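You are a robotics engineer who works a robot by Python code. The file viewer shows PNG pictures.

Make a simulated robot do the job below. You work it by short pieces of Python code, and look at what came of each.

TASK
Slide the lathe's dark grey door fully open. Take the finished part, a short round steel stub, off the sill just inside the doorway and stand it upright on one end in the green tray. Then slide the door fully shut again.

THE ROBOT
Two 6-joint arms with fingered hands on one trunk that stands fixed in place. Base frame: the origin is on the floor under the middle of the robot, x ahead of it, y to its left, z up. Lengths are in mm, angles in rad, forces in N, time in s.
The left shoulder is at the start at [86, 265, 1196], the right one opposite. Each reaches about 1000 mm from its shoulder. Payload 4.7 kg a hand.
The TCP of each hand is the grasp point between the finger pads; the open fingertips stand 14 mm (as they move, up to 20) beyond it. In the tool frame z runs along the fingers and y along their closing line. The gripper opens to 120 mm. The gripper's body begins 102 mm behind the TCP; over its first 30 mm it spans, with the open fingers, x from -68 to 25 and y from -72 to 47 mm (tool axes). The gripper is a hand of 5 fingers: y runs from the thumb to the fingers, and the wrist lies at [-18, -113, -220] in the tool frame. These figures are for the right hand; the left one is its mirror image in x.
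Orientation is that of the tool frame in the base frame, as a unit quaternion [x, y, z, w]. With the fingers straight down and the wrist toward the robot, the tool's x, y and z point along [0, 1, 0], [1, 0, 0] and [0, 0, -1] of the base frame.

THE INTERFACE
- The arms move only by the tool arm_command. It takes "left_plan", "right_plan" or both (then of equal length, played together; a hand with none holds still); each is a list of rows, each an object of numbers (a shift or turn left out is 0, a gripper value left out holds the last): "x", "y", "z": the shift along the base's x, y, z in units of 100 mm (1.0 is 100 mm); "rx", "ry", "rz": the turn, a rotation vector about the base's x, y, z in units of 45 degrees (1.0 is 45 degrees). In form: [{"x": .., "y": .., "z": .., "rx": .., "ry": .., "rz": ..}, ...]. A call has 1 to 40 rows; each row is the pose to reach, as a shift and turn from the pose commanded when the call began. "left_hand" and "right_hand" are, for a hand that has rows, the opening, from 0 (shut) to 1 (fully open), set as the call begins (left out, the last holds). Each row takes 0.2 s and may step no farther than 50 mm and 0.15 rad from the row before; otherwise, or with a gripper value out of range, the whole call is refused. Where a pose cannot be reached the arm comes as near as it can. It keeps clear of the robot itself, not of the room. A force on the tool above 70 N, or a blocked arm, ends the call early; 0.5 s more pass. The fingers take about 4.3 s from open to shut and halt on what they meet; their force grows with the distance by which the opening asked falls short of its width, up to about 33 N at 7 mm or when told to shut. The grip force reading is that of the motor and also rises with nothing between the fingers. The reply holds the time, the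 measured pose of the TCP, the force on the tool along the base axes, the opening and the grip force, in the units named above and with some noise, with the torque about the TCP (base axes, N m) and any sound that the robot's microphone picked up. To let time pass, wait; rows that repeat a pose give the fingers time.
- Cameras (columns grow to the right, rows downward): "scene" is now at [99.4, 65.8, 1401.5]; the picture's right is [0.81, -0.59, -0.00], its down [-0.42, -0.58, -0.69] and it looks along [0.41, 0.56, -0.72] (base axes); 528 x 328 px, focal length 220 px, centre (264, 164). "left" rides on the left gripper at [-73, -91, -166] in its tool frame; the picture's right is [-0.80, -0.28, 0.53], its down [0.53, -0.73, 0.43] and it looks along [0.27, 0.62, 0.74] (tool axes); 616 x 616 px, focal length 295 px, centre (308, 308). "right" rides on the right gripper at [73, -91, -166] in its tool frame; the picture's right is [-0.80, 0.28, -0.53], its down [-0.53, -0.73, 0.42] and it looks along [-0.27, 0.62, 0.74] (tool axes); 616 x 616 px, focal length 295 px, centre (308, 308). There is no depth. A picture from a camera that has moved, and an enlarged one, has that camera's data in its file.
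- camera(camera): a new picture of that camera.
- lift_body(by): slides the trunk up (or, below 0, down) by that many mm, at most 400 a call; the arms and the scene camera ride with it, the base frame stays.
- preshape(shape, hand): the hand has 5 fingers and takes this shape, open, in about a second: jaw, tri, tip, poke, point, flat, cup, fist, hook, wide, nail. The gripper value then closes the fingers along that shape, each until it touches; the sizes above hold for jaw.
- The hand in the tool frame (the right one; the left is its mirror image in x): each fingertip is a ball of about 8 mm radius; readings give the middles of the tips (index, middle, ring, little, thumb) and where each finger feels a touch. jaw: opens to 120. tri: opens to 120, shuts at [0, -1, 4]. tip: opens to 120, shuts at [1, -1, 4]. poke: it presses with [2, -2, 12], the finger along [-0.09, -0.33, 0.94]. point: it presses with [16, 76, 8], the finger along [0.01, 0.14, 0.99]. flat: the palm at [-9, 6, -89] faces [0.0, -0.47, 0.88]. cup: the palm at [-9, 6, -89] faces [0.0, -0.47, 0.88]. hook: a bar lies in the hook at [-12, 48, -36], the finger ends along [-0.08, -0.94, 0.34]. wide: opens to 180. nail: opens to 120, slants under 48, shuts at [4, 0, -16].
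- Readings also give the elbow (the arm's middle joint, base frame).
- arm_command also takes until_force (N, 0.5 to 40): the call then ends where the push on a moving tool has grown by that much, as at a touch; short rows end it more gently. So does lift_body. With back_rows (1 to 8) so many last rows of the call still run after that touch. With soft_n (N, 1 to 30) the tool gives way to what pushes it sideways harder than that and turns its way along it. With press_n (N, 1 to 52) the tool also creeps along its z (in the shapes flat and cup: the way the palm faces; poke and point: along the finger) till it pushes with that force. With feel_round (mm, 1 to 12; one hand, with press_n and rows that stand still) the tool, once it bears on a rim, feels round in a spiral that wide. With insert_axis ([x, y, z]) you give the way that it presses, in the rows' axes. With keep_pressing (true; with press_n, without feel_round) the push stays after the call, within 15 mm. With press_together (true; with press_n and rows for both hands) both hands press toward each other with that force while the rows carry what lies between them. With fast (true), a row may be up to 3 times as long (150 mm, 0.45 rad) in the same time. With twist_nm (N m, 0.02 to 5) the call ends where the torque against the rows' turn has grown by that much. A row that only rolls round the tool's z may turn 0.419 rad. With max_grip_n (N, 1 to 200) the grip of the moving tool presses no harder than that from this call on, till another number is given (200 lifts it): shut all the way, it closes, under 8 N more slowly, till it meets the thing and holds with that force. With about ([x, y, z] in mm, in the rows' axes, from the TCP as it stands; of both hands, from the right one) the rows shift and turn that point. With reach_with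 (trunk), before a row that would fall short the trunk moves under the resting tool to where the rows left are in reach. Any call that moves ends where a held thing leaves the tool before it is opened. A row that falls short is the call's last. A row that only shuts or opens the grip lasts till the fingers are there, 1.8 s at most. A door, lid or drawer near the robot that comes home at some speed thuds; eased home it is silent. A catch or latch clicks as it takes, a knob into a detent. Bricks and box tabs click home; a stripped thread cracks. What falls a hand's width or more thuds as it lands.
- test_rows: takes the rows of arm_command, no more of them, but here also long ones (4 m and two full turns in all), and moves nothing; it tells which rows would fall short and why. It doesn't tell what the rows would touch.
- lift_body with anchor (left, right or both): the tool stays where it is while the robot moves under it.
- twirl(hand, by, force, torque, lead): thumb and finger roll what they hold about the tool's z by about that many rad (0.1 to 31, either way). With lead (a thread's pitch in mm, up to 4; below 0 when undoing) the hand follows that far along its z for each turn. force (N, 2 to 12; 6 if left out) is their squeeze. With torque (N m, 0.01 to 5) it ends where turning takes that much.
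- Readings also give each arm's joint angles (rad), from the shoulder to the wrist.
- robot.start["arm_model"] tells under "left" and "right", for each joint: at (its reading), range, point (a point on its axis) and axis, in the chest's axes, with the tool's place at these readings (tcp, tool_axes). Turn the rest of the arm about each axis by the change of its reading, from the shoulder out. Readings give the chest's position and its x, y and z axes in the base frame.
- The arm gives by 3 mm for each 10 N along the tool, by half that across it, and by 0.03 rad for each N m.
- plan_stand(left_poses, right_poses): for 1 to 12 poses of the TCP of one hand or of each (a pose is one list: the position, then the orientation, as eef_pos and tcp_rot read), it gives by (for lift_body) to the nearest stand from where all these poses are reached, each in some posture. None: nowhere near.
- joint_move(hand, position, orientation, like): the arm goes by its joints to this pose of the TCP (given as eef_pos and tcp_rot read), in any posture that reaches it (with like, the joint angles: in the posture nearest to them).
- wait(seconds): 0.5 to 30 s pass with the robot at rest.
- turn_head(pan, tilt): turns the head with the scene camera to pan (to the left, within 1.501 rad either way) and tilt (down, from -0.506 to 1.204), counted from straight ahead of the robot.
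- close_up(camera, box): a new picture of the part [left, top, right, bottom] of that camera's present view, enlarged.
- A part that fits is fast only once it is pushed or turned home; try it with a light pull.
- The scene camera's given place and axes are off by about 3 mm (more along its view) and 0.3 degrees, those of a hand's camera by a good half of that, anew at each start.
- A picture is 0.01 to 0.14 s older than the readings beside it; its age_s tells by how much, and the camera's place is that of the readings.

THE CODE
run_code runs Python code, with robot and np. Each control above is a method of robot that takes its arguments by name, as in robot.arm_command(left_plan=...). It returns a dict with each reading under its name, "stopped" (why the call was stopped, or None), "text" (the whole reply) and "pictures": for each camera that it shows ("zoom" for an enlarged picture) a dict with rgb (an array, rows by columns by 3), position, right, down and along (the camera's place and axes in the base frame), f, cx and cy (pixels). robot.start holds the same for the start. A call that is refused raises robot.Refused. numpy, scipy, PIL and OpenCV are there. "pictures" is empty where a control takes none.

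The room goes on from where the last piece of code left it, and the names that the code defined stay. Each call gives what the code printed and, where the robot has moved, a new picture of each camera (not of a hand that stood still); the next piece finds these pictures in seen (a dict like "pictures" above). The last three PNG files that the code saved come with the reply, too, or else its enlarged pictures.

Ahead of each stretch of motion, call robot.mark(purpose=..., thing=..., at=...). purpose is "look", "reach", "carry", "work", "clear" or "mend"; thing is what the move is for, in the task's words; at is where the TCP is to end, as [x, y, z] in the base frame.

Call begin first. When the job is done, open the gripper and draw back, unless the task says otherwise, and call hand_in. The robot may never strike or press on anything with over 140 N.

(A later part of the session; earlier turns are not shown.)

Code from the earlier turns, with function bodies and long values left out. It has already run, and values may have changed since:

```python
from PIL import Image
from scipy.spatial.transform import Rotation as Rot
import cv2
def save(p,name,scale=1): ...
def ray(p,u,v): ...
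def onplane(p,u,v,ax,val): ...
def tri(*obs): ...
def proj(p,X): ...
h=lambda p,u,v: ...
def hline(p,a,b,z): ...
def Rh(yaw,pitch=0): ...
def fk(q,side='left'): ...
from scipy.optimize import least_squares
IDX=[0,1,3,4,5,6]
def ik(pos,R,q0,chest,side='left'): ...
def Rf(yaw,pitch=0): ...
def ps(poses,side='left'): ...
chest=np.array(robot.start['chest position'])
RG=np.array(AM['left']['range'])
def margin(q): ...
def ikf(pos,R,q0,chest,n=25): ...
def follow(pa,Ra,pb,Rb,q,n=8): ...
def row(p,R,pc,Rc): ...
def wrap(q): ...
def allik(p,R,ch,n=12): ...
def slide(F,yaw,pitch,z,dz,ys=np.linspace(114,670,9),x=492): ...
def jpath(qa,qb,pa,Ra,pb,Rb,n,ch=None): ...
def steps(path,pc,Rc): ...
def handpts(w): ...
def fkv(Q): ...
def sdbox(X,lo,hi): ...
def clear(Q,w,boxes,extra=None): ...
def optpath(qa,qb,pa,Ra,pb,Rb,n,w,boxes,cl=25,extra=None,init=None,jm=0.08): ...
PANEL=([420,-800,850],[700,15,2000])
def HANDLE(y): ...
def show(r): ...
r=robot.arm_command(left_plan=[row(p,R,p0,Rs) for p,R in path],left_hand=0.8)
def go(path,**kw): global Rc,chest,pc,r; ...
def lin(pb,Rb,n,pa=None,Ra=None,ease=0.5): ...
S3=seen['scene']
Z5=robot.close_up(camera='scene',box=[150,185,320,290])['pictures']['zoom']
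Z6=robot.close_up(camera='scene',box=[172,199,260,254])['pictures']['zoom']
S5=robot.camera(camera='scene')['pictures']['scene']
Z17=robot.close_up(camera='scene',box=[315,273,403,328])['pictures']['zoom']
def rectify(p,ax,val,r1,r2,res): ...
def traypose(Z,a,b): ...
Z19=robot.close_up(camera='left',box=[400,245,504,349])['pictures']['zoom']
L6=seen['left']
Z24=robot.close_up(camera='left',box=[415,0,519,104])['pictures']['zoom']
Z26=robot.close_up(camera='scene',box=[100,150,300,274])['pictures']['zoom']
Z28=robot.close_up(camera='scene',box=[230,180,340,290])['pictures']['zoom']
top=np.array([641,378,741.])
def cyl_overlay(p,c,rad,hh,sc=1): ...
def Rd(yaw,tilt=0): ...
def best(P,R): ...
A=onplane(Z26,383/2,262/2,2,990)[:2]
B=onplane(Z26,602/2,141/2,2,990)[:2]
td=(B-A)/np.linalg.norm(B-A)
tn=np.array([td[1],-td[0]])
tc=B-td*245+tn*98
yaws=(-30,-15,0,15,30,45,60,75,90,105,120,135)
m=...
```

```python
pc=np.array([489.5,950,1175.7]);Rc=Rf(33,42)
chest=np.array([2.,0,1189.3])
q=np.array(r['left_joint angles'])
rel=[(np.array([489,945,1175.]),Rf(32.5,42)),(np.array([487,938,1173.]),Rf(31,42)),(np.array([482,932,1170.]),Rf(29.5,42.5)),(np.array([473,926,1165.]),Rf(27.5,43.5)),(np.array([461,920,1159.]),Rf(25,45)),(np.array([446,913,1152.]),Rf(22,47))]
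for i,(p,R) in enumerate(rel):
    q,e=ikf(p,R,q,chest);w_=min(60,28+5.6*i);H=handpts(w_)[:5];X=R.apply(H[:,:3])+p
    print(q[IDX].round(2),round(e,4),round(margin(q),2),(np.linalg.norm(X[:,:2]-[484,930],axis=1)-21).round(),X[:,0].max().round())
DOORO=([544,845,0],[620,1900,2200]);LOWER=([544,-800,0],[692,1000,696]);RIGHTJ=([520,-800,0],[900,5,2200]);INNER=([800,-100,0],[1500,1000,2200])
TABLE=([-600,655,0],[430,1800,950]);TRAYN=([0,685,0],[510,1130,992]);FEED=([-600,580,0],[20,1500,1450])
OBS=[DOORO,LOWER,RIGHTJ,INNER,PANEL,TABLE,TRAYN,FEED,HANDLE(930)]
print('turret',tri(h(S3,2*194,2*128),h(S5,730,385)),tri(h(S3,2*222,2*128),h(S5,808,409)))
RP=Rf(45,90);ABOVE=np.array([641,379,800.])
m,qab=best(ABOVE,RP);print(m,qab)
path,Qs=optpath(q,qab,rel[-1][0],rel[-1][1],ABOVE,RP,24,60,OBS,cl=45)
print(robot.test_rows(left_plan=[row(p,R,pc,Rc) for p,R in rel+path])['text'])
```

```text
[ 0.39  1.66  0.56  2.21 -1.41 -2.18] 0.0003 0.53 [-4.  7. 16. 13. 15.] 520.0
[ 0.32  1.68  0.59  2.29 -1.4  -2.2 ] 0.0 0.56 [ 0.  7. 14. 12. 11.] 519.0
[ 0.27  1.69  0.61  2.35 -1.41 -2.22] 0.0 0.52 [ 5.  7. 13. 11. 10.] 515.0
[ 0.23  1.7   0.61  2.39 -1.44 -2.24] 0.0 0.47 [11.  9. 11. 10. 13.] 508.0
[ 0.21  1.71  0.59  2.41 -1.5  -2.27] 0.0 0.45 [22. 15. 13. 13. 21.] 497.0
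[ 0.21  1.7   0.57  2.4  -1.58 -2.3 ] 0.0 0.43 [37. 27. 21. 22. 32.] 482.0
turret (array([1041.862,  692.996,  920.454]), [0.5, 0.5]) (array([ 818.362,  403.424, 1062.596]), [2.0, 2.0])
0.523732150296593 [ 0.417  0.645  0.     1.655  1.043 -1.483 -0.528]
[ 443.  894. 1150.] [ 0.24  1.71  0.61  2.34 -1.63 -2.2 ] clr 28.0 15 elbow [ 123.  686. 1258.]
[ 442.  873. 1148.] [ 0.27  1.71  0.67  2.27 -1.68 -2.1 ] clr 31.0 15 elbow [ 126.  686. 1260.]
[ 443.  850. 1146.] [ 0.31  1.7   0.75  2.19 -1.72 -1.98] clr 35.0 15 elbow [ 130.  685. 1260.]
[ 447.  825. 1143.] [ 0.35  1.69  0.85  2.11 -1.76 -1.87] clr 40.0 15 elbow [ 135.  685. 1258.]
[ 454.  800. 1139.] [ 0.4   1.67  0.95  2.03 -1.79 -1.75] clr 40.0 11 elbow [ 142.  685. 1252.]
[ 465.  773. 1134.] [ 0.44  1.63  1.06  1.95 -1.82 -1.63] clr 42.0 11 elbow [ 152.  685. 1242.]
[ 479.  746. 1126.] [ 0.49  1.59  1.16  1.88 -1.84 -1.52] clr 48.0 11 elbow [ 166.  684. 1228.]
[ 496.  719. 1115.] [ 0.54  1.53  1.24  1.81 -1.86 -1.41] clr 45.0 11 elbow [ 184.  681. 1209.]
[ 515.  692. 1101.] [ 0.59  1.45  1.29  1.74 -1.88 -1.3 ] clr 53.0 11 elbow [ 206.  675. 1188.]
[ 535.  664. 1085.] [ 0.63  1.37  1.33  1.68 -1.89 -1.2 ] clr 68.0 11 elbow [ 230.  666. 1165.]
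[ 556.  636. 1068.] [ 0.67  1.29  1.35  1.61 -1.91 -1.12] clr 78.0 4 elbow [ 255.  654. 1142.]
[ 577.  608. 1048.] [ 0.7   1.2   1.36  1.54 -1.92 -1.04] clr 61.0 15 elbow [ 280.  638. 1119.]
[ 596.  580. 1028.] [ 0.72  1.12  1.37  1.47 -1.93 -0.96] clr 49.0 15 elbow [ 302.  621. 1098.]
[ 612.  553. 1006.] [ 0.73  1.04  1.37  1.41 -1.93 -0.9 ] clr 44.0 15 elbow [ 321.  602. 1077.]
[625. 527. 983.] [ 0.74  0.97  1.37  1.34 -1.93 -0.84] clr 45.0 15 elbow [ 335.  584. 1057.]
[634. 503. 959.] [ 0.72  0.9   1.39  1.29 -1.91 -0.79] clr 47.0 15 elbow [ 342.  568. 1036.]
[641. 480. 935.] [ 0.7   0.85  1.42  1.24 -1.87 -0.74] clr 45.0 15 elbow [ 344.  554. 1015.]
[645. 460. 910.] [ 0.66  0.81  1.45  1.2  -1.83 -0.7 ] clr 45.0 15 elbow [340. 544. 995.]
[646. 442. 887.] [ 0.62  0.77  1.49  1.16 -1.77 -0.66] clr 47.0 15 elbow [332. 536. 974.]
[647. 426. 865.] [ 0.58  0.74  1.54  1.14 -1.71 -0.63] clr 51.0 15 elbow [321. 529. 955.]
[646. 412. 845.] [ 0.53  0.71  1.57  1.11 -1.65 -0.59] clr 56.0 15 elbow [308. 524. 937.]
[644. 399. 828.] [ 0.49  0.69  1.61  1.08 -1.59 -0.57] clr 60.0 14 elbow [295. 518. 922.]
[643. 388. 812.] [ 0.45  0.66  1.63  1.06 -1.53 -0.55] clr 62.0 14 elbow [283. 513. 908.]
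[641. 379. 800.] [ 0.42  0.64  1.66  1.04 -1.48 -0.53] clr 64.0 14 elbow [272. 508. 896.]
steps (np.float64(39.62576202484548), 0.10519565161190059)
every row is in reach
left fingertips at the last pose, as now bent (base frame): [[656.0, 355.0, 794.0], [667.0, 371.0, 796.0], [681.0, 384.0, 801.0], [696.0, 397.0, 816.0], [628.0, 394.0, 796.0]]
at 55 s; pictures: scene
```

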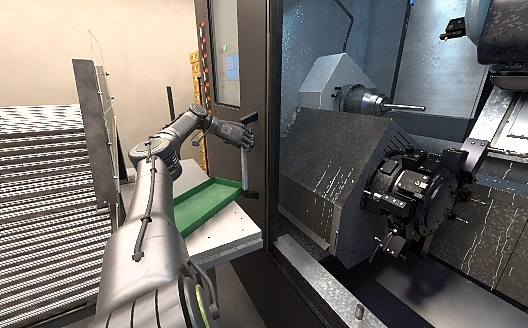

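```python
robot.mark(purpose='reach',thing='finished part, the steel stub',at=[641,379,729])
go(rel+path,left_hand=0.5)
print('rot err',(Rot.from_quat(r['left_tcp_rot'])*Rc.inv()).as_rotvec(degrees=True))
L9=robot.camera(camera='left')['pictures']['left'];u,v=proj(L9,[641,379,725]);print(u,v)
Z29=robot.close_up(camera='left',box=[int(u-90),int(v-90),int(u+90),int(v+90)])['pictures']['zoom']; save(Z29,'z29.png',1)
Z30=robot.close_up(camera='scene',box=[100,150,300,274])['pictures']['zoom']; save(Z30,'z30.png',2)
```

```text
time_s: 61.5
left_eef_pos: [642.6, 377.0, 799.7]
left_tcp_rot: [0.929, 0.37, 0.023, -0.013]
left_contact_force: [0.2, -0.2, 0.5]
left_ft_torque: [0.0, 0.02, -0.01]
left_grip_width: 60.1
left_gripper_force: 0.1
left_shape: jaw
left_fingertips: [[-7.0, 37.8, 4.7], [13.2, 37.7, 3.9], [32.1, 39.4, 0.2], [49.9, 42.2, -14.1], [0.4, -39.0, 3.1]]
left_joint angles: [0.414, 0.635, 0.0, 1.693, 1.004, -1.489, -0.555]
left_elbow: [268.9, 506.2, 890.4]
right_eef_pos: [337.9, -367.8, 1286.5]
right_contact_force: [0.6, -0.2, 0.9]
left joints allow a turn about the tool's z of: [1.047, -2.094]
chest position: [3.6, -0.1, 1189.0]
--
rot err [ 2.384 -1.865 -1.567]
362.9058830260322 394.7050560889859
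at 61 s; pictures: scene, left, z29.png, z30.png
```

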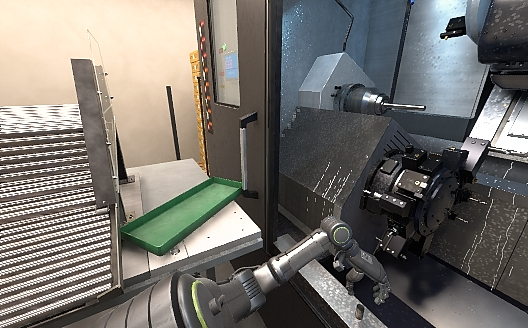

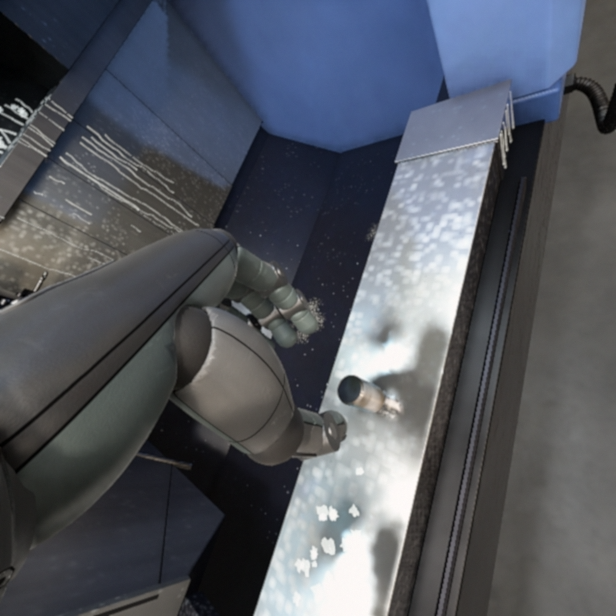

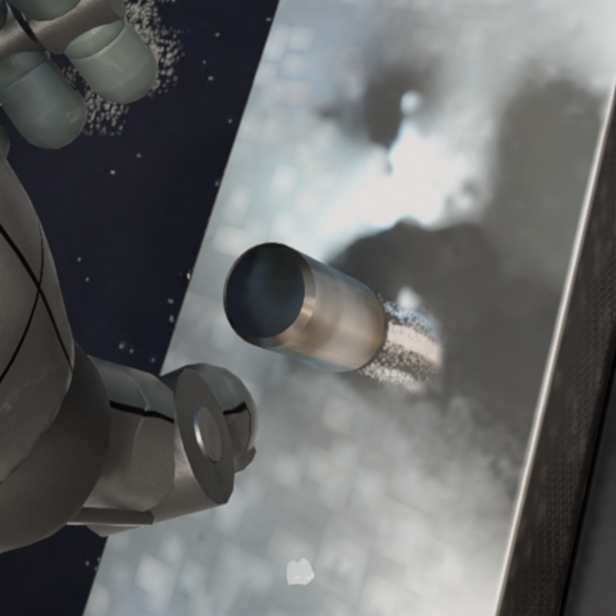

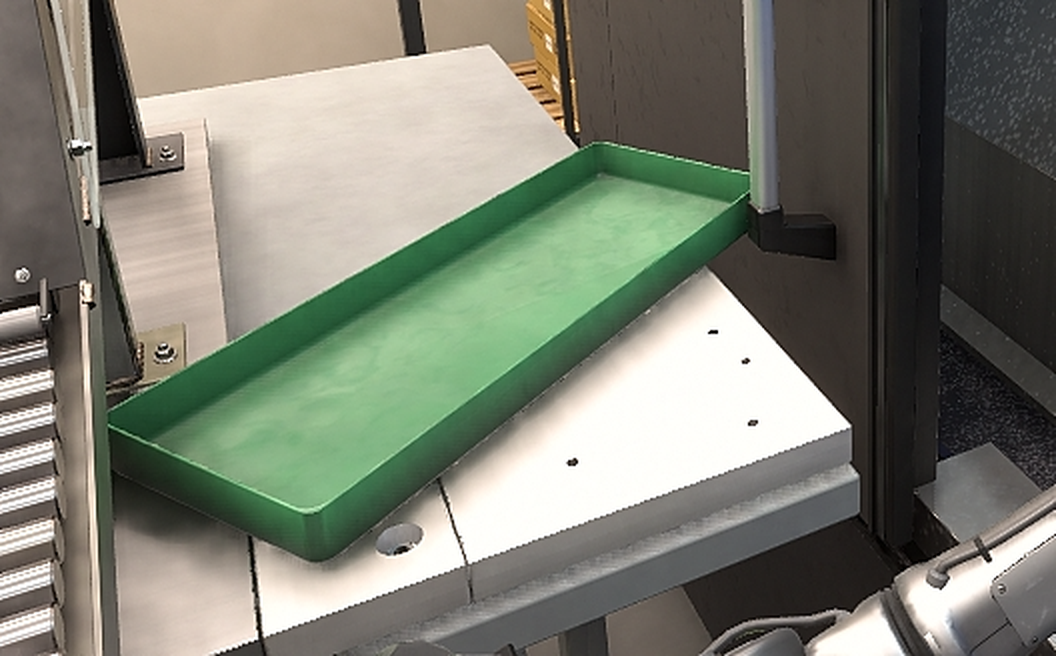

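```python
def sync(n=4):
    global pc,Rc
    ps_=[];qs_=[]
    for i in range(n):
        c=robot.camera(camera='scene')
        if 'left_eef_pos' not in c: c=r
        ps_.append(c['left_eef_pos']);qs_.append(c['left_tcp_rot'])
    pc=np.mean(ps_,0);Rc=Rot.from_quat(qs_).mean();print('sync',pc,np.std(ps_,0))
sync()
print(tri((Z29,264,291),(Z24,207,198)),tri((Z29,264,291),h(Z6,527,282)),tri((Z29,264,291),h(Z17,547,406)),tri((Z29,264,291),(Z29,264,291),(Z29,264,291),h(Z6,527,282),h(Z17,547,406),(Z24,207,198),(Z19,257,317)))
print('spot',tri((Z29,300,572),h(Z6,372,346),h(Z17,335,357),(Z24,396,341)))
T=onplane(Z29,264,291,2,741);print(T,Z29['position'])
Image.fromarray(cyl_overlay(Z29,T-[0,0,1.5],12.5,42,2)).save('o.png')
```

```text
sync [642.6 377.  799.7] [0. 0. 0.]
(array([645.972, 378.602, 741.106]), [0.1, 0.1]) (array([642.515, 379.763, 739.09 ]), [4.3, 4.3]) (array([648.039, 379.263, 733.239]), [2.3, 2.3]) (array([643.25 , 378.54 , 741.273]), [2.4, 2.4, 2.4, 6.3, 3.5, 2.3, 2.3])
spot (array([635.923, 440.869, 693.387]), [3.6, 5.2, 2.3, 3.3])
[646.191 378.614 741.   ] [522.1 386.  962.8]
at 61 s; pictures: o.png
```

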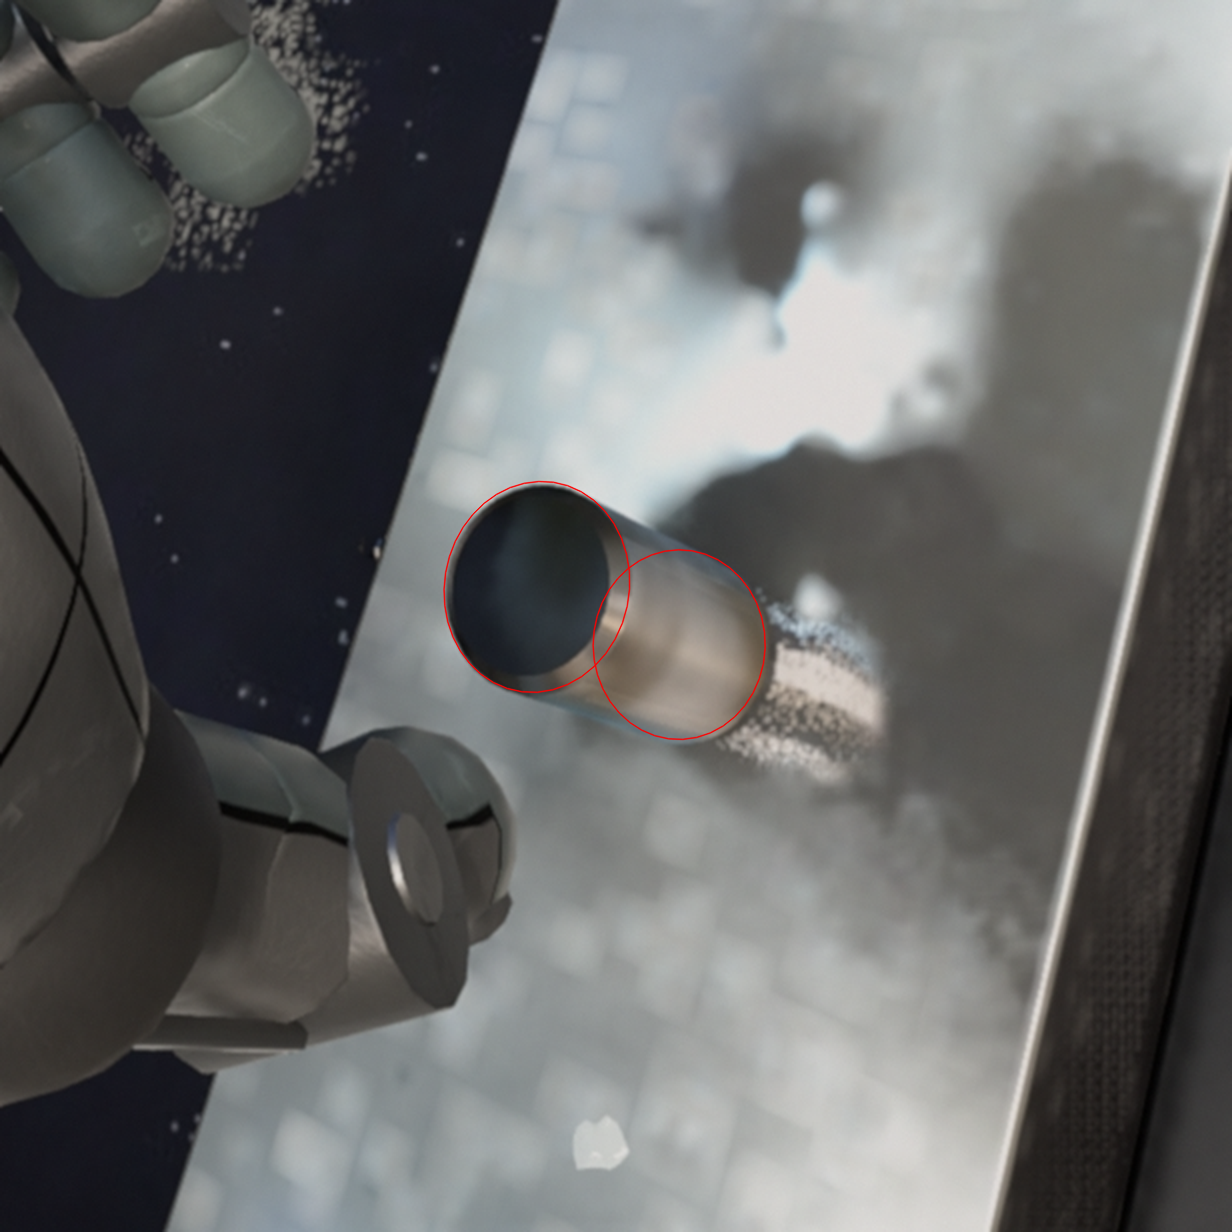

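```python
PICK=np.array([645.5,378.7,728])-RP.apply([2.5,-0.5,0])
robot.mark(purpose='reach',thing='finished part, the steel stub',at=PICK.tolist())
go(lin(PICK,RP,5),left_hand=0.38)
print('rot err',(Rot.from_quat(r['left_tcp_rot'])*Rc.inv()).as_rotvec(degrees=True),PICK)
Z31=robot.close_up(camera='left',box=[235,275,415,455])['pictures']['zoom']
Image.fromarray(cyl_overlay(Z31,np.array([645.5,378.7,739.5]),12.5,42,1.5)).save('o.png')
Z32=robot.close_up(camera='scene',box=[315,273,403,328])['pictures']['zoom']; save(Z32,'z32.png',2)
```

```text
time_s: 63.2
left_eef_pos: [645.1, 376.6, 727.3]
left_tcp_rot: [0.925, 0.381, 0.002, 0.001]
left_contact_force: [0.3, 0.7, -0.6]
left_ft_torque: [-0.04, -0.02, -0.01]
left_grip_width: 43.3
left_gripper_force: 0.1
left_shape: jaw
left_fingertips: [[-7.1, 29.9, 5.2], [12.9, 30.9, 4.9], [31.9, 32.4, 0.1], [50.4, 33.9, -13.7], [0.9, -32.0, 3.9]]
left_joint angles: [0.37, 0.567, 0.0, 1.548, 0.986, -1.388, -0.66]
left_elbow: [256.9, 482.8, 869.8]
right_eef_pos: [337.8, -367.8, 1286.4]
right_contact_force: [-0.2, 0.0, 0.5]
left joints allow a turn about the tool's z of: [1.222, -2.269]
chest position: [3.5, -0.2, 1189.0]
--
rot err [-0.018 -0.255 -0.227] [644.086 376.579 728.   ]
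at 63 s; pictures: scene, left, o.png, z32.png
```

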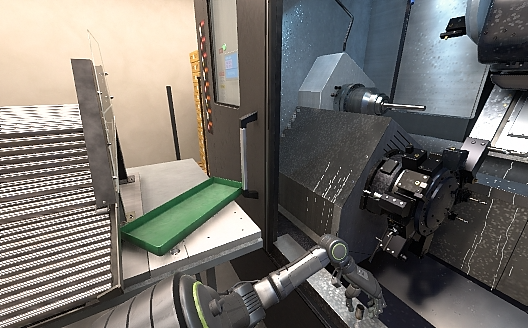

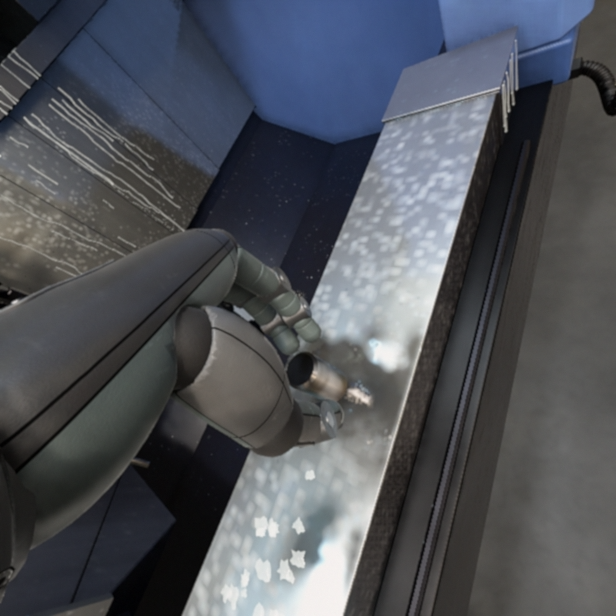

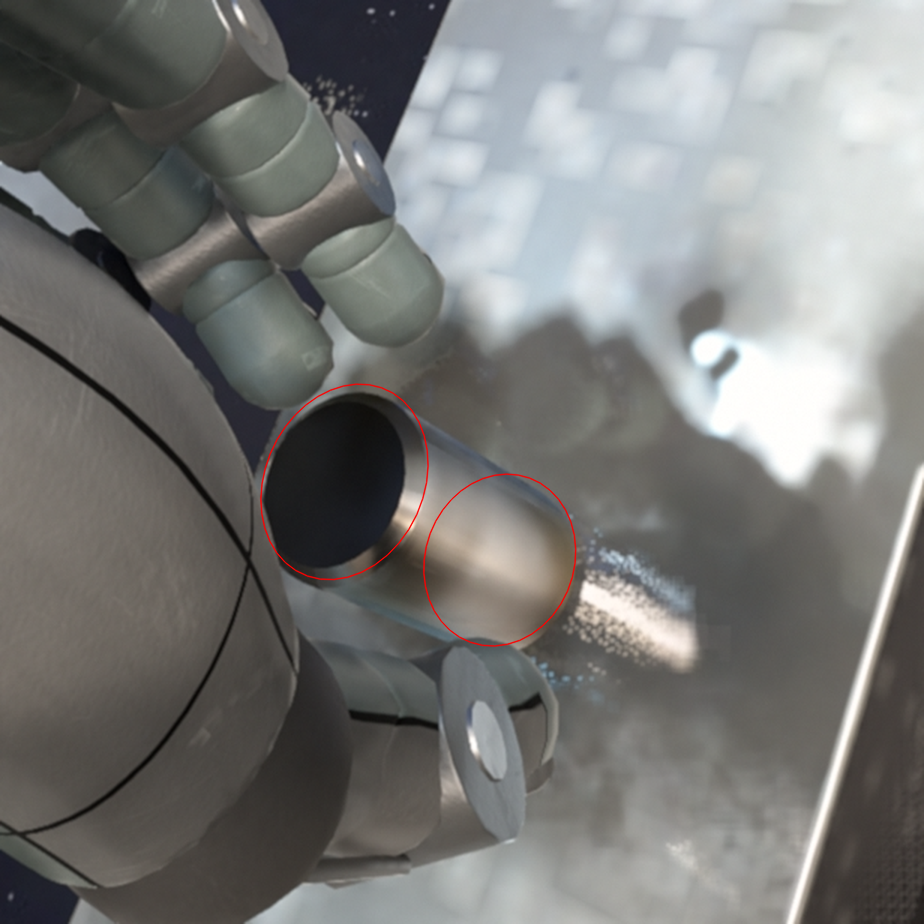

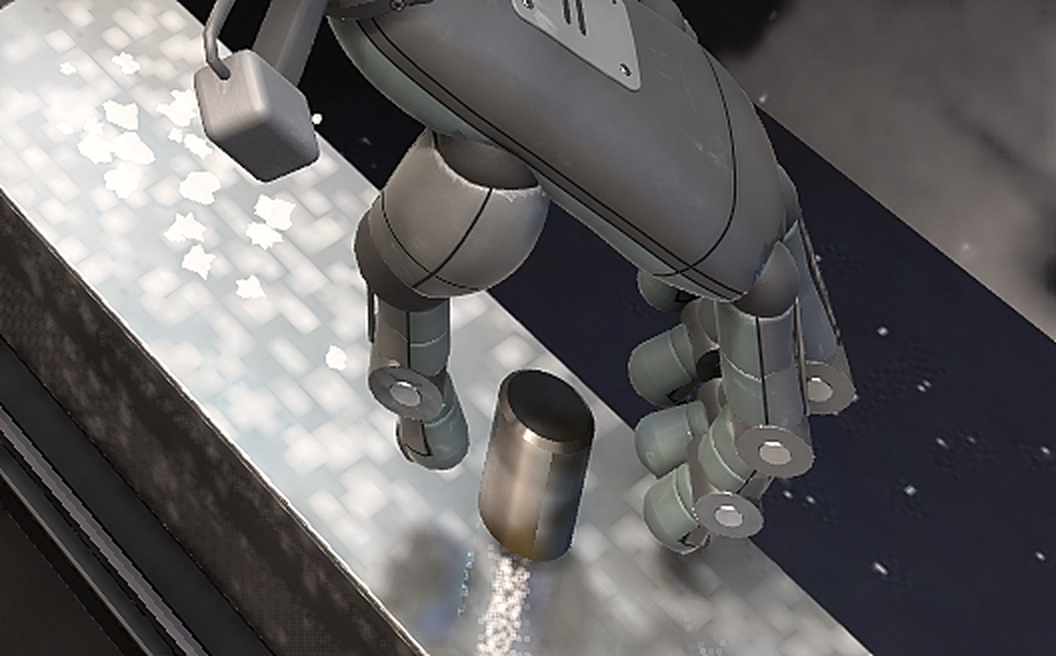

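```python
go([(pc,Rc)],left_hand=0.0,max_grip_n=14)
Z33=robot.close_up(camera='left',box=[235,275,415,455])['pictures']['zoom']; save(Z33,'z33.png',1.5)
Z34=robot.close_up(camera='scene',box=[315,273,403,328])['pictures']['zoom']; save(Z34,'z34.png',2)
C=[onplane(Z30,u/2,v/2,2,990)[:2] for u,v in [(598,140),(97,420),(315,514),(750,194)]];print(C)
td=(C[0]-C[1])/np.linalg.norm(C[0]-C[1]);tn=np.array([td[1],-td[0]]);tc=(C[0]+C[2])/2;print(tc,np.degrees(np.arctan2(td[1],td[0])),np.linalg.norm(C[0]-C[1]),np.linalg.norm(C[2]-C[1]))
for s,o in [(115,30),(130,30),(140,30)]:
  for z in (985,1020,1060):
    P=np.r_[tc+td*s+tn*o,z];print(P.round(),*['    -   ' if (m:=best(P,Rf(yw,90)))[0] is None else '%d:%4.2f/%.1f'%(yw,m[0],m[1][3]) for yw in range(60,121,6)])
```

```text
time_s: 65.5
left_eef_pos: [644.2, 375.7, 727.9]
left_tcp_rot: [0.925, 0.381, 0.001, 0.002]
left_contact_force: [-1.2, -0.2, 0.5]
left_mean force: [-0.05, -0.07, 0.14]
left_ft_torque: [-0.06, 0.03, 0.01]
left_grip_width: 13.3
left_gripper_force: 9.9
left_shape: jaw
left_fingertips: [[-6.6, 14.0, 5.4], [13.9, 11.3, 5.4], [31.9, 7.6, 0.3], [50.3, 9.4, -13.5], [0.7, -22.2, 4.0]]
left_touch: [[-4.3, 8.0, 5.0], [9.8, 5.8, 4.9], -, -, [0.5, -15.6, 3.9]]
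left_joint angles: [0.372, 0.567, 0.0, 1.546, 0.986, -1.388, -0.66]
left_elbow: [258.5, 481.6, 867.9]
right_eef_pos: [337.8, -367.9, 1286.4]
right_contact_force: [-0.1, 0.0, -0.1]
left joints allow a turn about the tool's z of: [1.222, -2.269]
chest position: [3.5, -0.2, 1189.0]
--
[array([ 392.683, 1122.413]), array([-15.749, 847.944]), array([ 93.231, 687.872]), array([471.704, 937.122])]
[242.957 905.142] 33.90145634068299 492.08691588494565 193.64853262503422
[355. 944. 985.]     -        -    72:0.35/0.4 78:0.54/0.6 84:0.48/0.7 90:0.31/0.8 96:0.06/0.9     -        -        -        -   
[ 355.  944. 1020.]     -        -    72:0.32/0.4 78:0.52/0.6 84:0.44/0.7 90:0.16/0.8     -        -        -        -        -   
[ 355.  944. 1060.]     -        -    72:0.17/0.2 78:0.47/0.5 84:0.43/0.6     -        -        -        -        -        -   
[368. 953. 985.]     -        -        -    78:0.37/0.4 84:0.55/0.6 90:0.56/0.7 96:0.42/0.8 102:0.25/0.9     -        -        -   
[ 368.  953. 1020.]     -        -        -    78:0.34/0.4 84:0.53/0.6 90:0.52/0.7 96:0.30/0.8     -        -        -        -   
[ 368.  953. 1060.]     -        -        -    78:0.23/0.3 84:0.49/0.5 90:0.52/0.7 96:0.10/0.7     -        -        -        -   
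[376. 958. 985.]     -        -        -        -    84:0.45/0.5 90:0.60/0.6 96:0.58/0.8 102:0.48/0.8 108:0.34/0.9     -        -   
[ 376.  958. 1020.]     -        -        -        -    84:0.43/0.5 90:0.59/0.6 96:0.53/0.7 102:0.34/0.8     -        -        -   
[ 376.  958. 1060.]     -        -        -        -    84:0.36/0.4 90:0.54/0.6 96:0.51/0.7 102:0.01/0.8     -        -        -
at 65 s; pictures: scene, left, z33.png, z34.png
```

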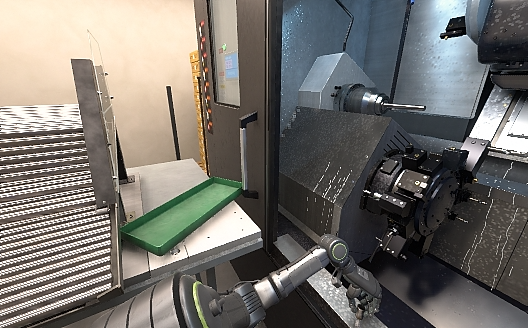

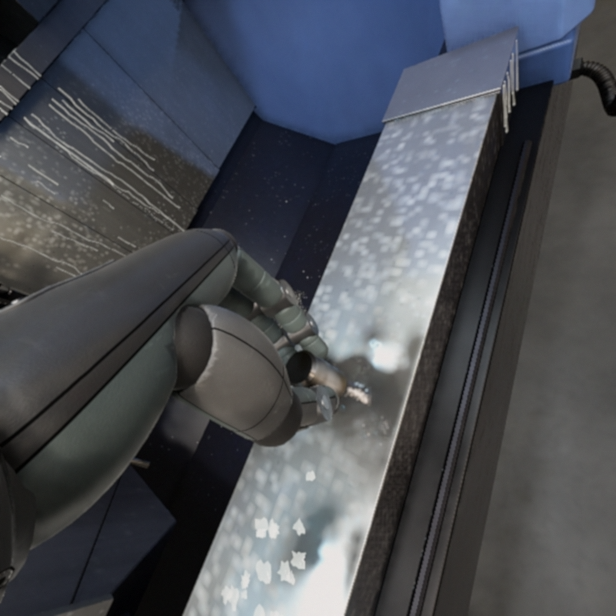

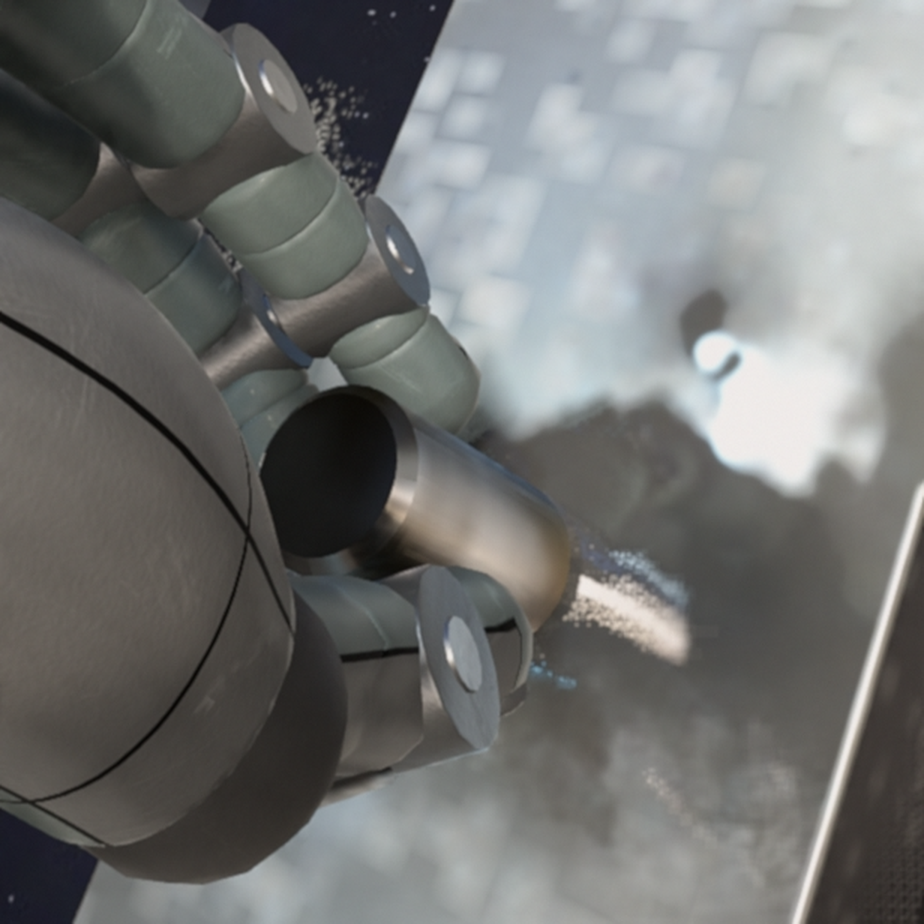

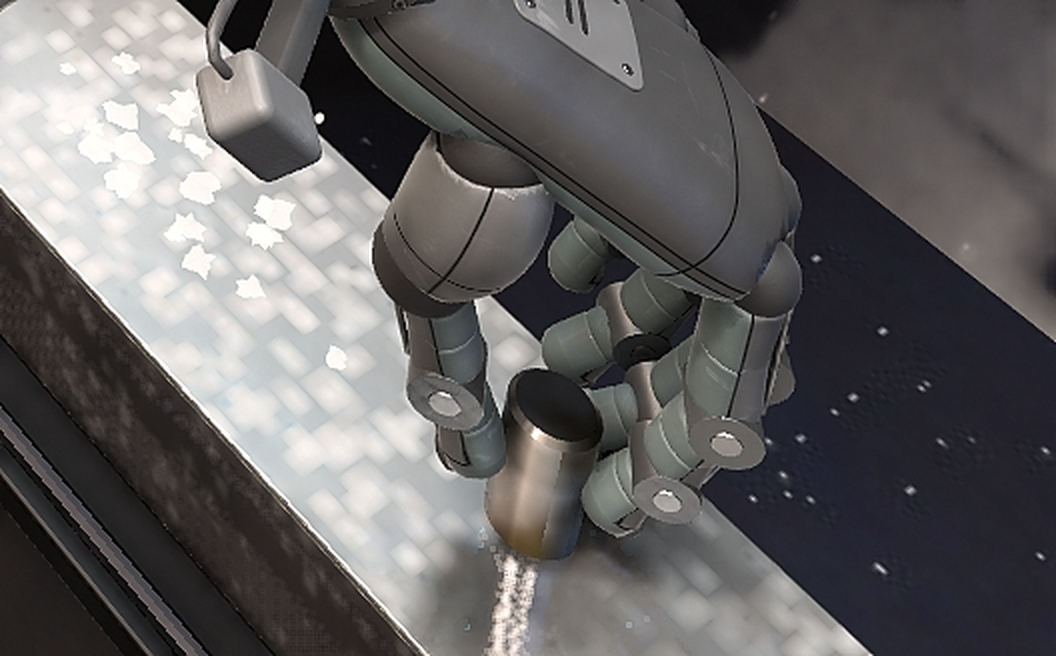

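```python
from scipy.interpolate import CubicSpline
def optpath2(qa,qb,pa,Ra,pb,Rb,n,w,boxes,cl=25,extra=None,jm=0.08,vert=0,d0=None,d1=None,M=16,ease=0.5,quiet=False):
    A=np.array(qa)[IDX];B=np.array(qb)[IDX]
    Q0=np.linspace(A,B,M+1)
    def f(x):
        Q=np.r_[[A],x.reshape(-1,6),[B]];p,R,J=fkv(Q);c=clear(Q,w,boxes,extra)
        need=np.minimum(cl,np.minimum(c[0]+np.arange(M+1)[:,None]*12,c[-1]+np.arange(M+1)[::-1,None]*12))
        o=[np.diff(Q,axis=0).ravel()*.6,np.diff(p,axis=0).ravel()/200,np.diff(R,axis=0).ravel()*.5,np.diff(Q,2,axis=0).ravel()*2,np.diff(p,2,axis=0).ravel()/80,np.maximum(need-c,0).ravel()/15,
          np.maximum(Q-RG[IDX,1]+jm,0)[1:-1].ravel()*10,np.maximum(RG[IDX,0]+jm-Q,0)[1:-1].ravel()*10,R[:,:2,2].ravel()*vert]
        if d0 is not None: o.append(np.cross(p[1]-p[0],d0)/10)
        if d1 is not None: o.append(np.cross(p[-1]-p[-2],d1)/10)
        return np.concatenate(o)
    s=least_squares(f,Q0[1:-1].ravel(),max_nfev=80)
    Q=np.r_[[A],s.x.reshape(-1,6),[B]]
    u=np.linspace(0,1,n+1);sv=(1-ease)*u+ease*(3*u*u-2*u**3)
    Qs=CubicSpline(np.linspace(0,1,M+1),Q)(sv);p,R,J=fkv(Qs);R=Rot.from_matrix(R)
    ea=pa-p[0];eb=pb-p[-1];ra=(Ra*R[0].inv()).as_rotvec();rb=(Rb*R[-1].inv()).as_rotvec()
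    path=[(p[i]+ea*(1-sv[i])+eb*sv[i],Rot.from_rotvec(ra*(1-sv[i])+rb*sv[i])*R[i]) for i in range(1,n+1)]
    c=clear(Qs,w,boxes,extra)
    if not quiet:
      for i in range(1,n+1): print(path[i-1][0].round(),Qs[i].round(2),'clr',c[i].min().round(),c[i].argmin(),'tilt',round(np.degrees(np.arccos(np.clip(-path[i-1][1].as_matrix()[2,2],-1,1)))),'elbow',J[i,2].round())
    print('steps',steps(path,pa,Ra))
    return path,Qs
PL=np.r_[tc+td*128+tn*30,1010.];RPL=Rf(86,90);m,qpl=best(PL,RPL);print(PL,m,qpl)
STUB=np.array([[2,-2,22,17.]])
path,Qs=optpath2(np.array(r['left_joint angles']),qpl,pc,Rc,PL,RPL,34,20,OBS,cl=38,extra=STUB,vert=3,d0=[0,0,1],d1=[0,0.6,-0.8],ease=0.8)
print(robot.test_rows(left_plan=[row(p,R,pc,Rc) for p,R in path+[(PL-[0,0,30],RPL)]])['text'])
```

```text
[ 365.93   951.636 1010.   ] 0.6026793419131524 [-0.089  1.65   0.     0.638  2.256 -1.266 -1.111]
[644. 376. 736.] [ 0.38  0.57  1.55  1.01 -1.41 -0.67] clr 5.0 15 tilt 0 elbow [262. 486. 873.]
[644. 375. 747.] [ 0.4   0.59  1.55  1.03 -1.44 -0.69] clr 16.0 15 tilt 0 elbow [268. 489. 879.]
[644. 375. 763.] [ 0.42  0.6   1.55  1.07 -1.47 -0.71] clr 31.0 15 tilt 0 elbow [275. 494. 887.]
[644. 376. 781.] [ 0.45  0.63  1.55  1.12 -1.51 -0.73] clr 50.0 15 tilt 1 elbow [284. 500. 897.]
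[644. 379. 803.] [ 0.48  0.65  1.55  1.17 -1.56 -0.76] clr 69.0 14 tilt 1 elbow [294. 507. 910.]
[643. 385. 827.] [ 0.51  0.68  1.54  1.22 -1.61 -0.79] clr 64.0 16 tilt 1 elbow [303. 516. 926.]
[641. 393. 854.] [ 0.55  0.72  1.53  1.29 -1.66 -0.82] clr 54.0 16 tilt 1 elbow [313. 526. 944.]
[639. 405. 883.] [ 0.59  0.76  1.52  1.35 -1.72 -0.86] clr 44.0 16 tilt 1 elbow [321. 536. 964.]
[634. 420. 913.] [ 0.63  0.81  1.5   1.42 -1.77 -0.89] clr 37.0 16 tilt 1 elbow [328. 549. 986.]
[628. 438. 943.] [ 0.66  0.87  1.47  1.49 -1.82 -0.93] clr 36.0 16 tilt 1 elbow [ 331.  562. 1010.]
[618. 459. 973.] [ 0.69  0.93  1.44  1.57 -1.86 -0.96] clr 39.0 16 tilt 1 elbow [ 329.  577. 1034.]
[ 606.  483. 1001.] [ 0.7   1.    1.42  1.64 -1.89 -0.99] clr 37.0 16 tilt 1 elbow [ 322.  594. 1058.]
[ 590.  510. 1027.] [ 0.71  1.07  1.4   1.72 -1.91 -1.02] clr 40.0 16 tilt 1 elbow [ 308.  612. 1081.]
[ 572.  539. 1051.] [ 0.7   1.15  1.37  1.79 -1.92 -1.06] clr 51.0 16 tilt 0 elbow [ 290.  630. 1105.]
[ 551.  569. 1072.] [ 0.68  1.24  1.35  1.86 -1.93 -1.09] clr 67.0 16 tilt 0 elbow [ 267.  646. 1129.]
[ 530.  599. 1092.] [ 0.65  1.33  1.31  1.92 -1.93 -1.13] clr 68.0 11 tilt 0 elbow [ 243.  660. 1153.]
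[ 508.  631. 1109.] [ 0.61  1.41  1.27  1.98 -1.93 -1.18] clr 46.0 11 tilt 0 elbow [ 218.  671. 1177.]
[ 486.  662. 1122.] [ 0.56  1.49  1.21  2.02 -1.93 -1.23] clr 37.0 11 tilt 1 elbow [ 194.  678. 1199.]
[ 465.  694. 1133.] [ 0.51  1.56  1.15  2.06 -1.93 -1.29] clr 42.0 11 tilt 1 elbow [ 174.  683. 1219.]
[ 445.  725. 1138.] [ 0.47  1.61  1.07  2.08 -1.93 -1.35] clr 38.0 11 tilt 1 elbow [ 159.  684. 1234.]
[ 426.  757. 1138.] [ 0.42  1.64  0.97  2.09 -1.93 -1.4 ] clr 33.0 11 tilt 1 elbow [ 148.  685. 1244.]
[ 409.  787. 1133.] [ 0.38  1.66  0.87  2.1  -1.92 -1.44] clr 43.0 11 tilt 1 elbow [ 141.  685. 1249.]
[ 393.  814. 1124.] [ 0.34  1.67  0.77  2.1  -1.9  -1.47] clr 41.0 16 tilt 1 elbow [ 136.  686. 1251.]
[ 379.  839. 1113.] [ 0.3   1.68  0.69  2.1  -1.87 -1.48] clr 37.0 16 tilt 1 elbow [ 132.  686. 1250.]
[ 368.  861. 1101.] [ 0.25  1.68  0.62  2.11 -1.83 -1.47] clr 32.0 16 tilt 2 elbow [ 127.  687. 1248.]
[ 359.  881. 1087.] [ 0.2   1.68  0.58  2.13 -1.76 -1.44] clr 27.0 16 tilt 2 elbow [ 122.  688. 1245.]
[ 355.  898. 1074.] [ 0.15  1.68  0.56  2.16 -1.69 -1.39] clr 22.0 16 tilt 2 elbow [ 117.  689. 1242.]
[ 357.  912. 1061.] [ 0.1   1.67  0.56  2.18 -1.6  -1.34] clr 18.0 16 tilt 1 elbow [ 113.  690. 1237.]
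[ 362.  922. 1049.] [ 0.06  1.67  0.57  2.2  -1.52 -1.29] clr 14.0 16 tilt 1 elbow [ 109.  691. 1232.]
[ 367.  931. 1037.] [ 0.02  1.66  0.59  2.22 -1.44 -1.24] clr 7.0 15 tilt 0 elbow [ 105.  691. 1228.]
[ 369.  938. 1028.] [-0.01  1.65  0.61  2.23 -1.38 -1.2 ] clr -3.0 15 tilt 0 elbow [ 101.  692. 1225.]
[ 369.  944. 1020.] [-0.04  1.65  0.62  2.24 -1.33 -1.16] clr -11.0 15 tilt 0 elbow [  98.  692. 1223.]
[ 368.  948. 1014.] [-0.07  1.65  0.63  2.25 -1.29 -1.13] clr -17.0 15 tilt 0 elbow [  94.  692. 1222.]
[ 366.  952. 1010.] [-0.09  1.65  0.64  2.26 -1.27 -1.11] clr -21.0 15 tilt 0 elbow [  92.  693. 1222.]
steps (np.float64(42.330338618335205), 0.11982075642714438)
every row is in reach
left fingertips at the last pose, as now bent (base frame): [[380.0, 944.0, 975.0], [379.0, 966.0, 975.0], [376.0, 984.0, 980.0], [379.0, 1003.0, 994.0], [345.0, 954.0, 975.0]]
at 65 s; pictures: scene
```

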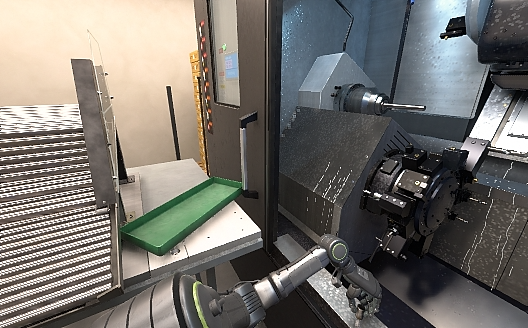

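```python
S6=seen['scene']
for nm,u,v in [('guard top',176,62),('guard mid',213,150),('guard low',232,355),('rail near',225,410),('plate top',165,120),('plate bottom',210,412),('side near',222,585)]:
    print(nm,[onplane(S5,u/2,v/2,0,x).round() for x in (15,0,-20)])
print('elbow edge',onplane(Z26,145/2,20/2,1,700),onplane(Z26,145/2,20/2,1,750))
print(fkv(best(PL-[0,0,25],RPL)[1][None,IDX])[2].round())
```

```text
guard top [array([  15., 1040., 1598.]), array([   0., 1209., 1626.]), array([ -20., 1436., 1663.])]
guard mid [array([  15., 1374., 1481.]), array([   0., 1603., 1488.]), array([ -20., 1909., 1497.])]
guard low [array([  15.,  832., 1176.]), array([   0.,  965., 1130.]), array([ -20., 1143., 1067.])]
rail near [array([  15.,  654., 1173.]), array([   0.,  755., 1125.]), array([ -20.,  891., 1062.])]
plate top [array([  15.,  771., 1494.]), array([   0.,  894., 1503.]), array([ -20., 1057., 1516.])]
plate bottom [array([  15.,  570., 1213.]), array([   0.,  657., 1173.]), array([ -20.,  773., 1119.])]
side near [array([  15.,  433., 1124.]), array([   0.,  495., 1068.]), array([-20., 578., 993.])]
elbow edge [  62.554  700.    1279.84 ] [  59.777  750.    1266.807]
[[[  70.  191. 1190.]
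  [  68.  266. 1190.]
  [  90.  693. 1207.]
  [ 125.  797. 1209.]
  [ 254.  977. 1205.]
  [ 287.  975. 1161.]]]
at 65 s; pictures: none, as the robot has not moved
```

```python
FEED=([-600,570,0],[-10,1500,1650]);OBS=[DOORO,LOWER,RIGHTJ,INNER,PANEL,TABLE,TRAYN,FEED,HANDLE(930)]
robot.mark(purpose='carry',thing='finished part, the steel stub',at=[PL[0],PL[1],985])
go(path)
print('rot err',(Rot.from_quat(r['left_tcp_rot'])*Rc.inv()).as_rotvec(degrees=True))
Z35=robot.close_up(camera='left',box=[235,275,415,455])['pictures']['zoom']; save(Z35,'z35.png',1.5)
u,v=proj(S6,PL-[0,0,20])
Z36=robot.close_up(camera='scene',box=[int(u-44),int(v-27),int(u+44),int(v+28)])['pictures']['zoom']; save(Z36,'z36.png',2)
```

```text
time_s: 73.6
left_eef_pos: [366.7, 951.3, 1008.5]
left_tcp_rot: [0.732, 0.682, 0.002, 0.0]
left_contact_force: [-0.7, -0.1, -2.3]
left_ft_torque: [-0.01, -0.01, -0.01]
left_grip_width: 13.3
left_gripper_force: 13.9
left_shape: jaw
left_fingertips: [[-6.6, 12.6, 5.4], [12.7, 12.1, 4.7], [31.9, 7.6, 0.3], [50.3, 9.4, -13.5], [0.8, -22.4, 2.5]]
left_touch: [[-4.4, 7.9, 4.9], [10.1, 6.7, 5.5], -, -, [1.8, -15.4, 4.2]]
left_joint angles: [-0.154, 1.67, 0.0, 0.667, 2.325, -1.234, -1.121]
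left_elbow: [85.3, 692.8, 1226.3]
right_eef_pos: [337.3, -365.2, 1287.1]
right_contact_force: [-0.2, 0.4, 0.1]
left joints allow a turn about the tool's z of: [0.0, -0.175]
chest position: [2.1, 1.7, 1189.3]
--
rot err [ 0.156 -0.168 -0.05 ]
at 74 s; pictures: scene, left, z35.png, z36.png
```

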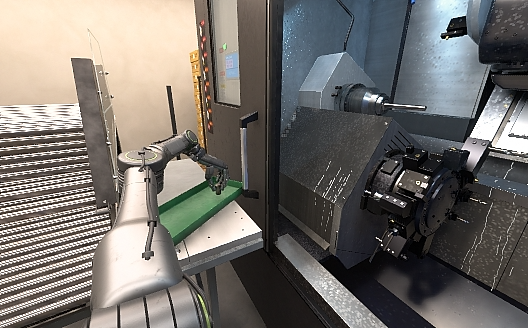

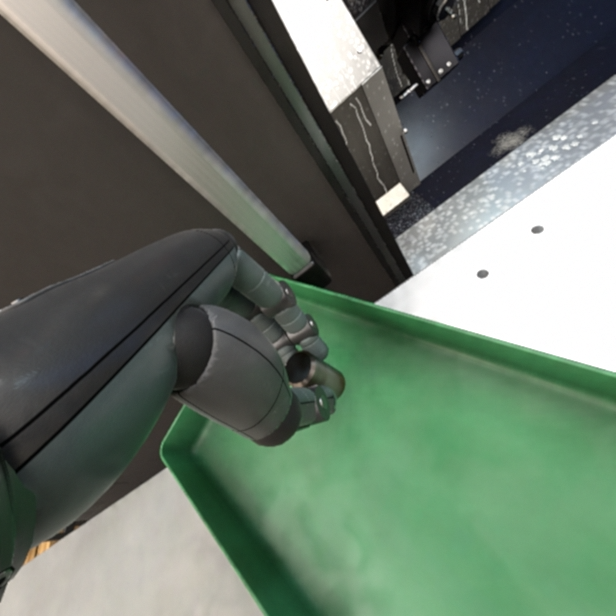

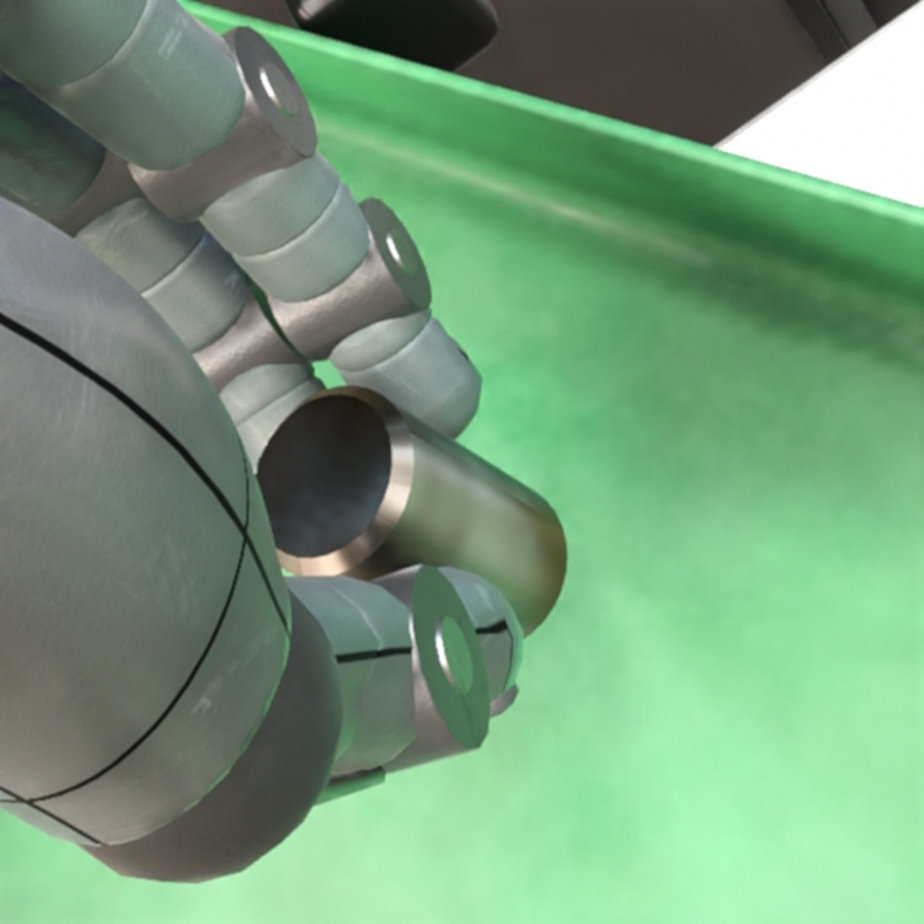

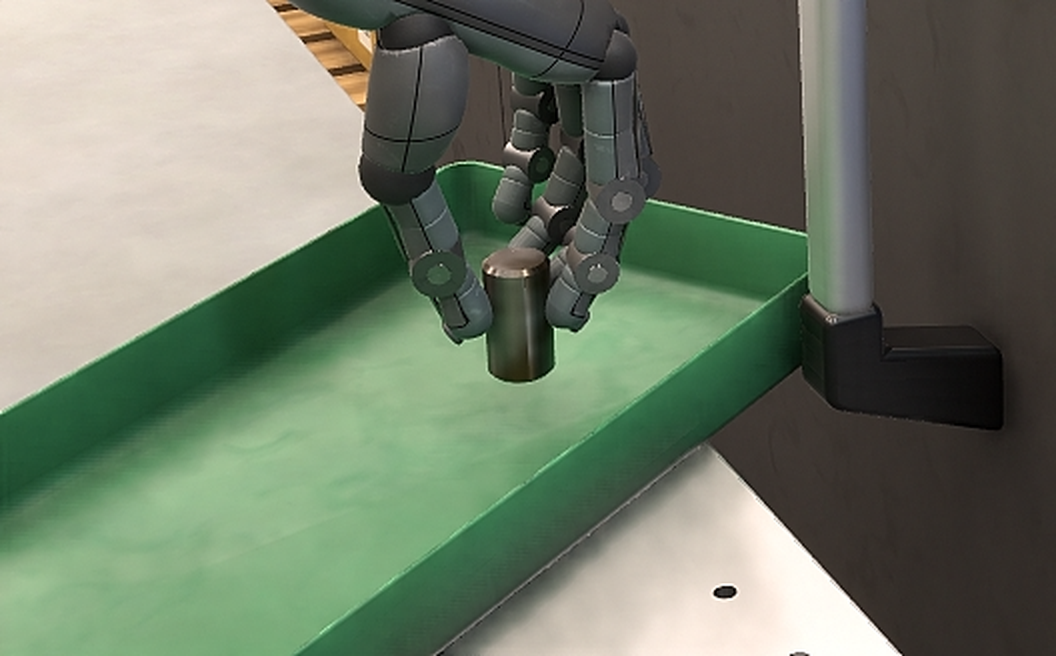

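```python
zs=[4,9,13,16,19,21.5,24,26.5,29,31.5,34,36.5]
go([(PL-[0,0,z],RPL) for z in zs],until_force=2.5)
Z37=robot.close_up(camera='scene',box=[int(u-44),int(v-27),int(u+44),int(v+28)])['pictures']['zoom']; save(Z37,'z37.png',2)
```

```text
time_s: 76.2
left_eef_pos: [366.4, 952.3, 984.9]
left_tcp_rot: [0.732, 0.682, 0.002, 0.001]
left_contact_force: [-0.2, 0.3, 0.8]
left_ft_torque: [0.01, -0.02, -0.01]
left_grip_width: 13.9
left_gripper_force: 13.8
left_shape: jaw
left_fingertips: [[-6.7, 13.1, 4.3], [13.9, 11.4, 5.2], [31.9, 7.6, 0.3], [50.3, 9.4, -13.5], [0.8, -22.4, 2.5]]
left_touch: [[-3.9, 7.9, 4.9], [10.3, 6.1, 4.7], -, -, [1.8, -15.7, 3.5]]
left_joint angles: [-0.143, 1.635, 0.0, 0.675, 2.295, -1.21, -1.126]
left_elbow: [82.7, 692.2, 1213.4]
right_eef_pos: [337.2, -365.2, 1287.0]
right_contact_force: [-1.0, -0.4, -0.2]
left joints allow a turn about the tool's z of: [0.175, -0.175]
chest position: [2.0, 1.7, 1189.3]
stopped in row 10 (left hand): the force on the tool changed by as much as was asked; the commanded pose now lies on the row's line, as far along as the tool got
--
at 76 s; pictures: scene, left, z37.png
```

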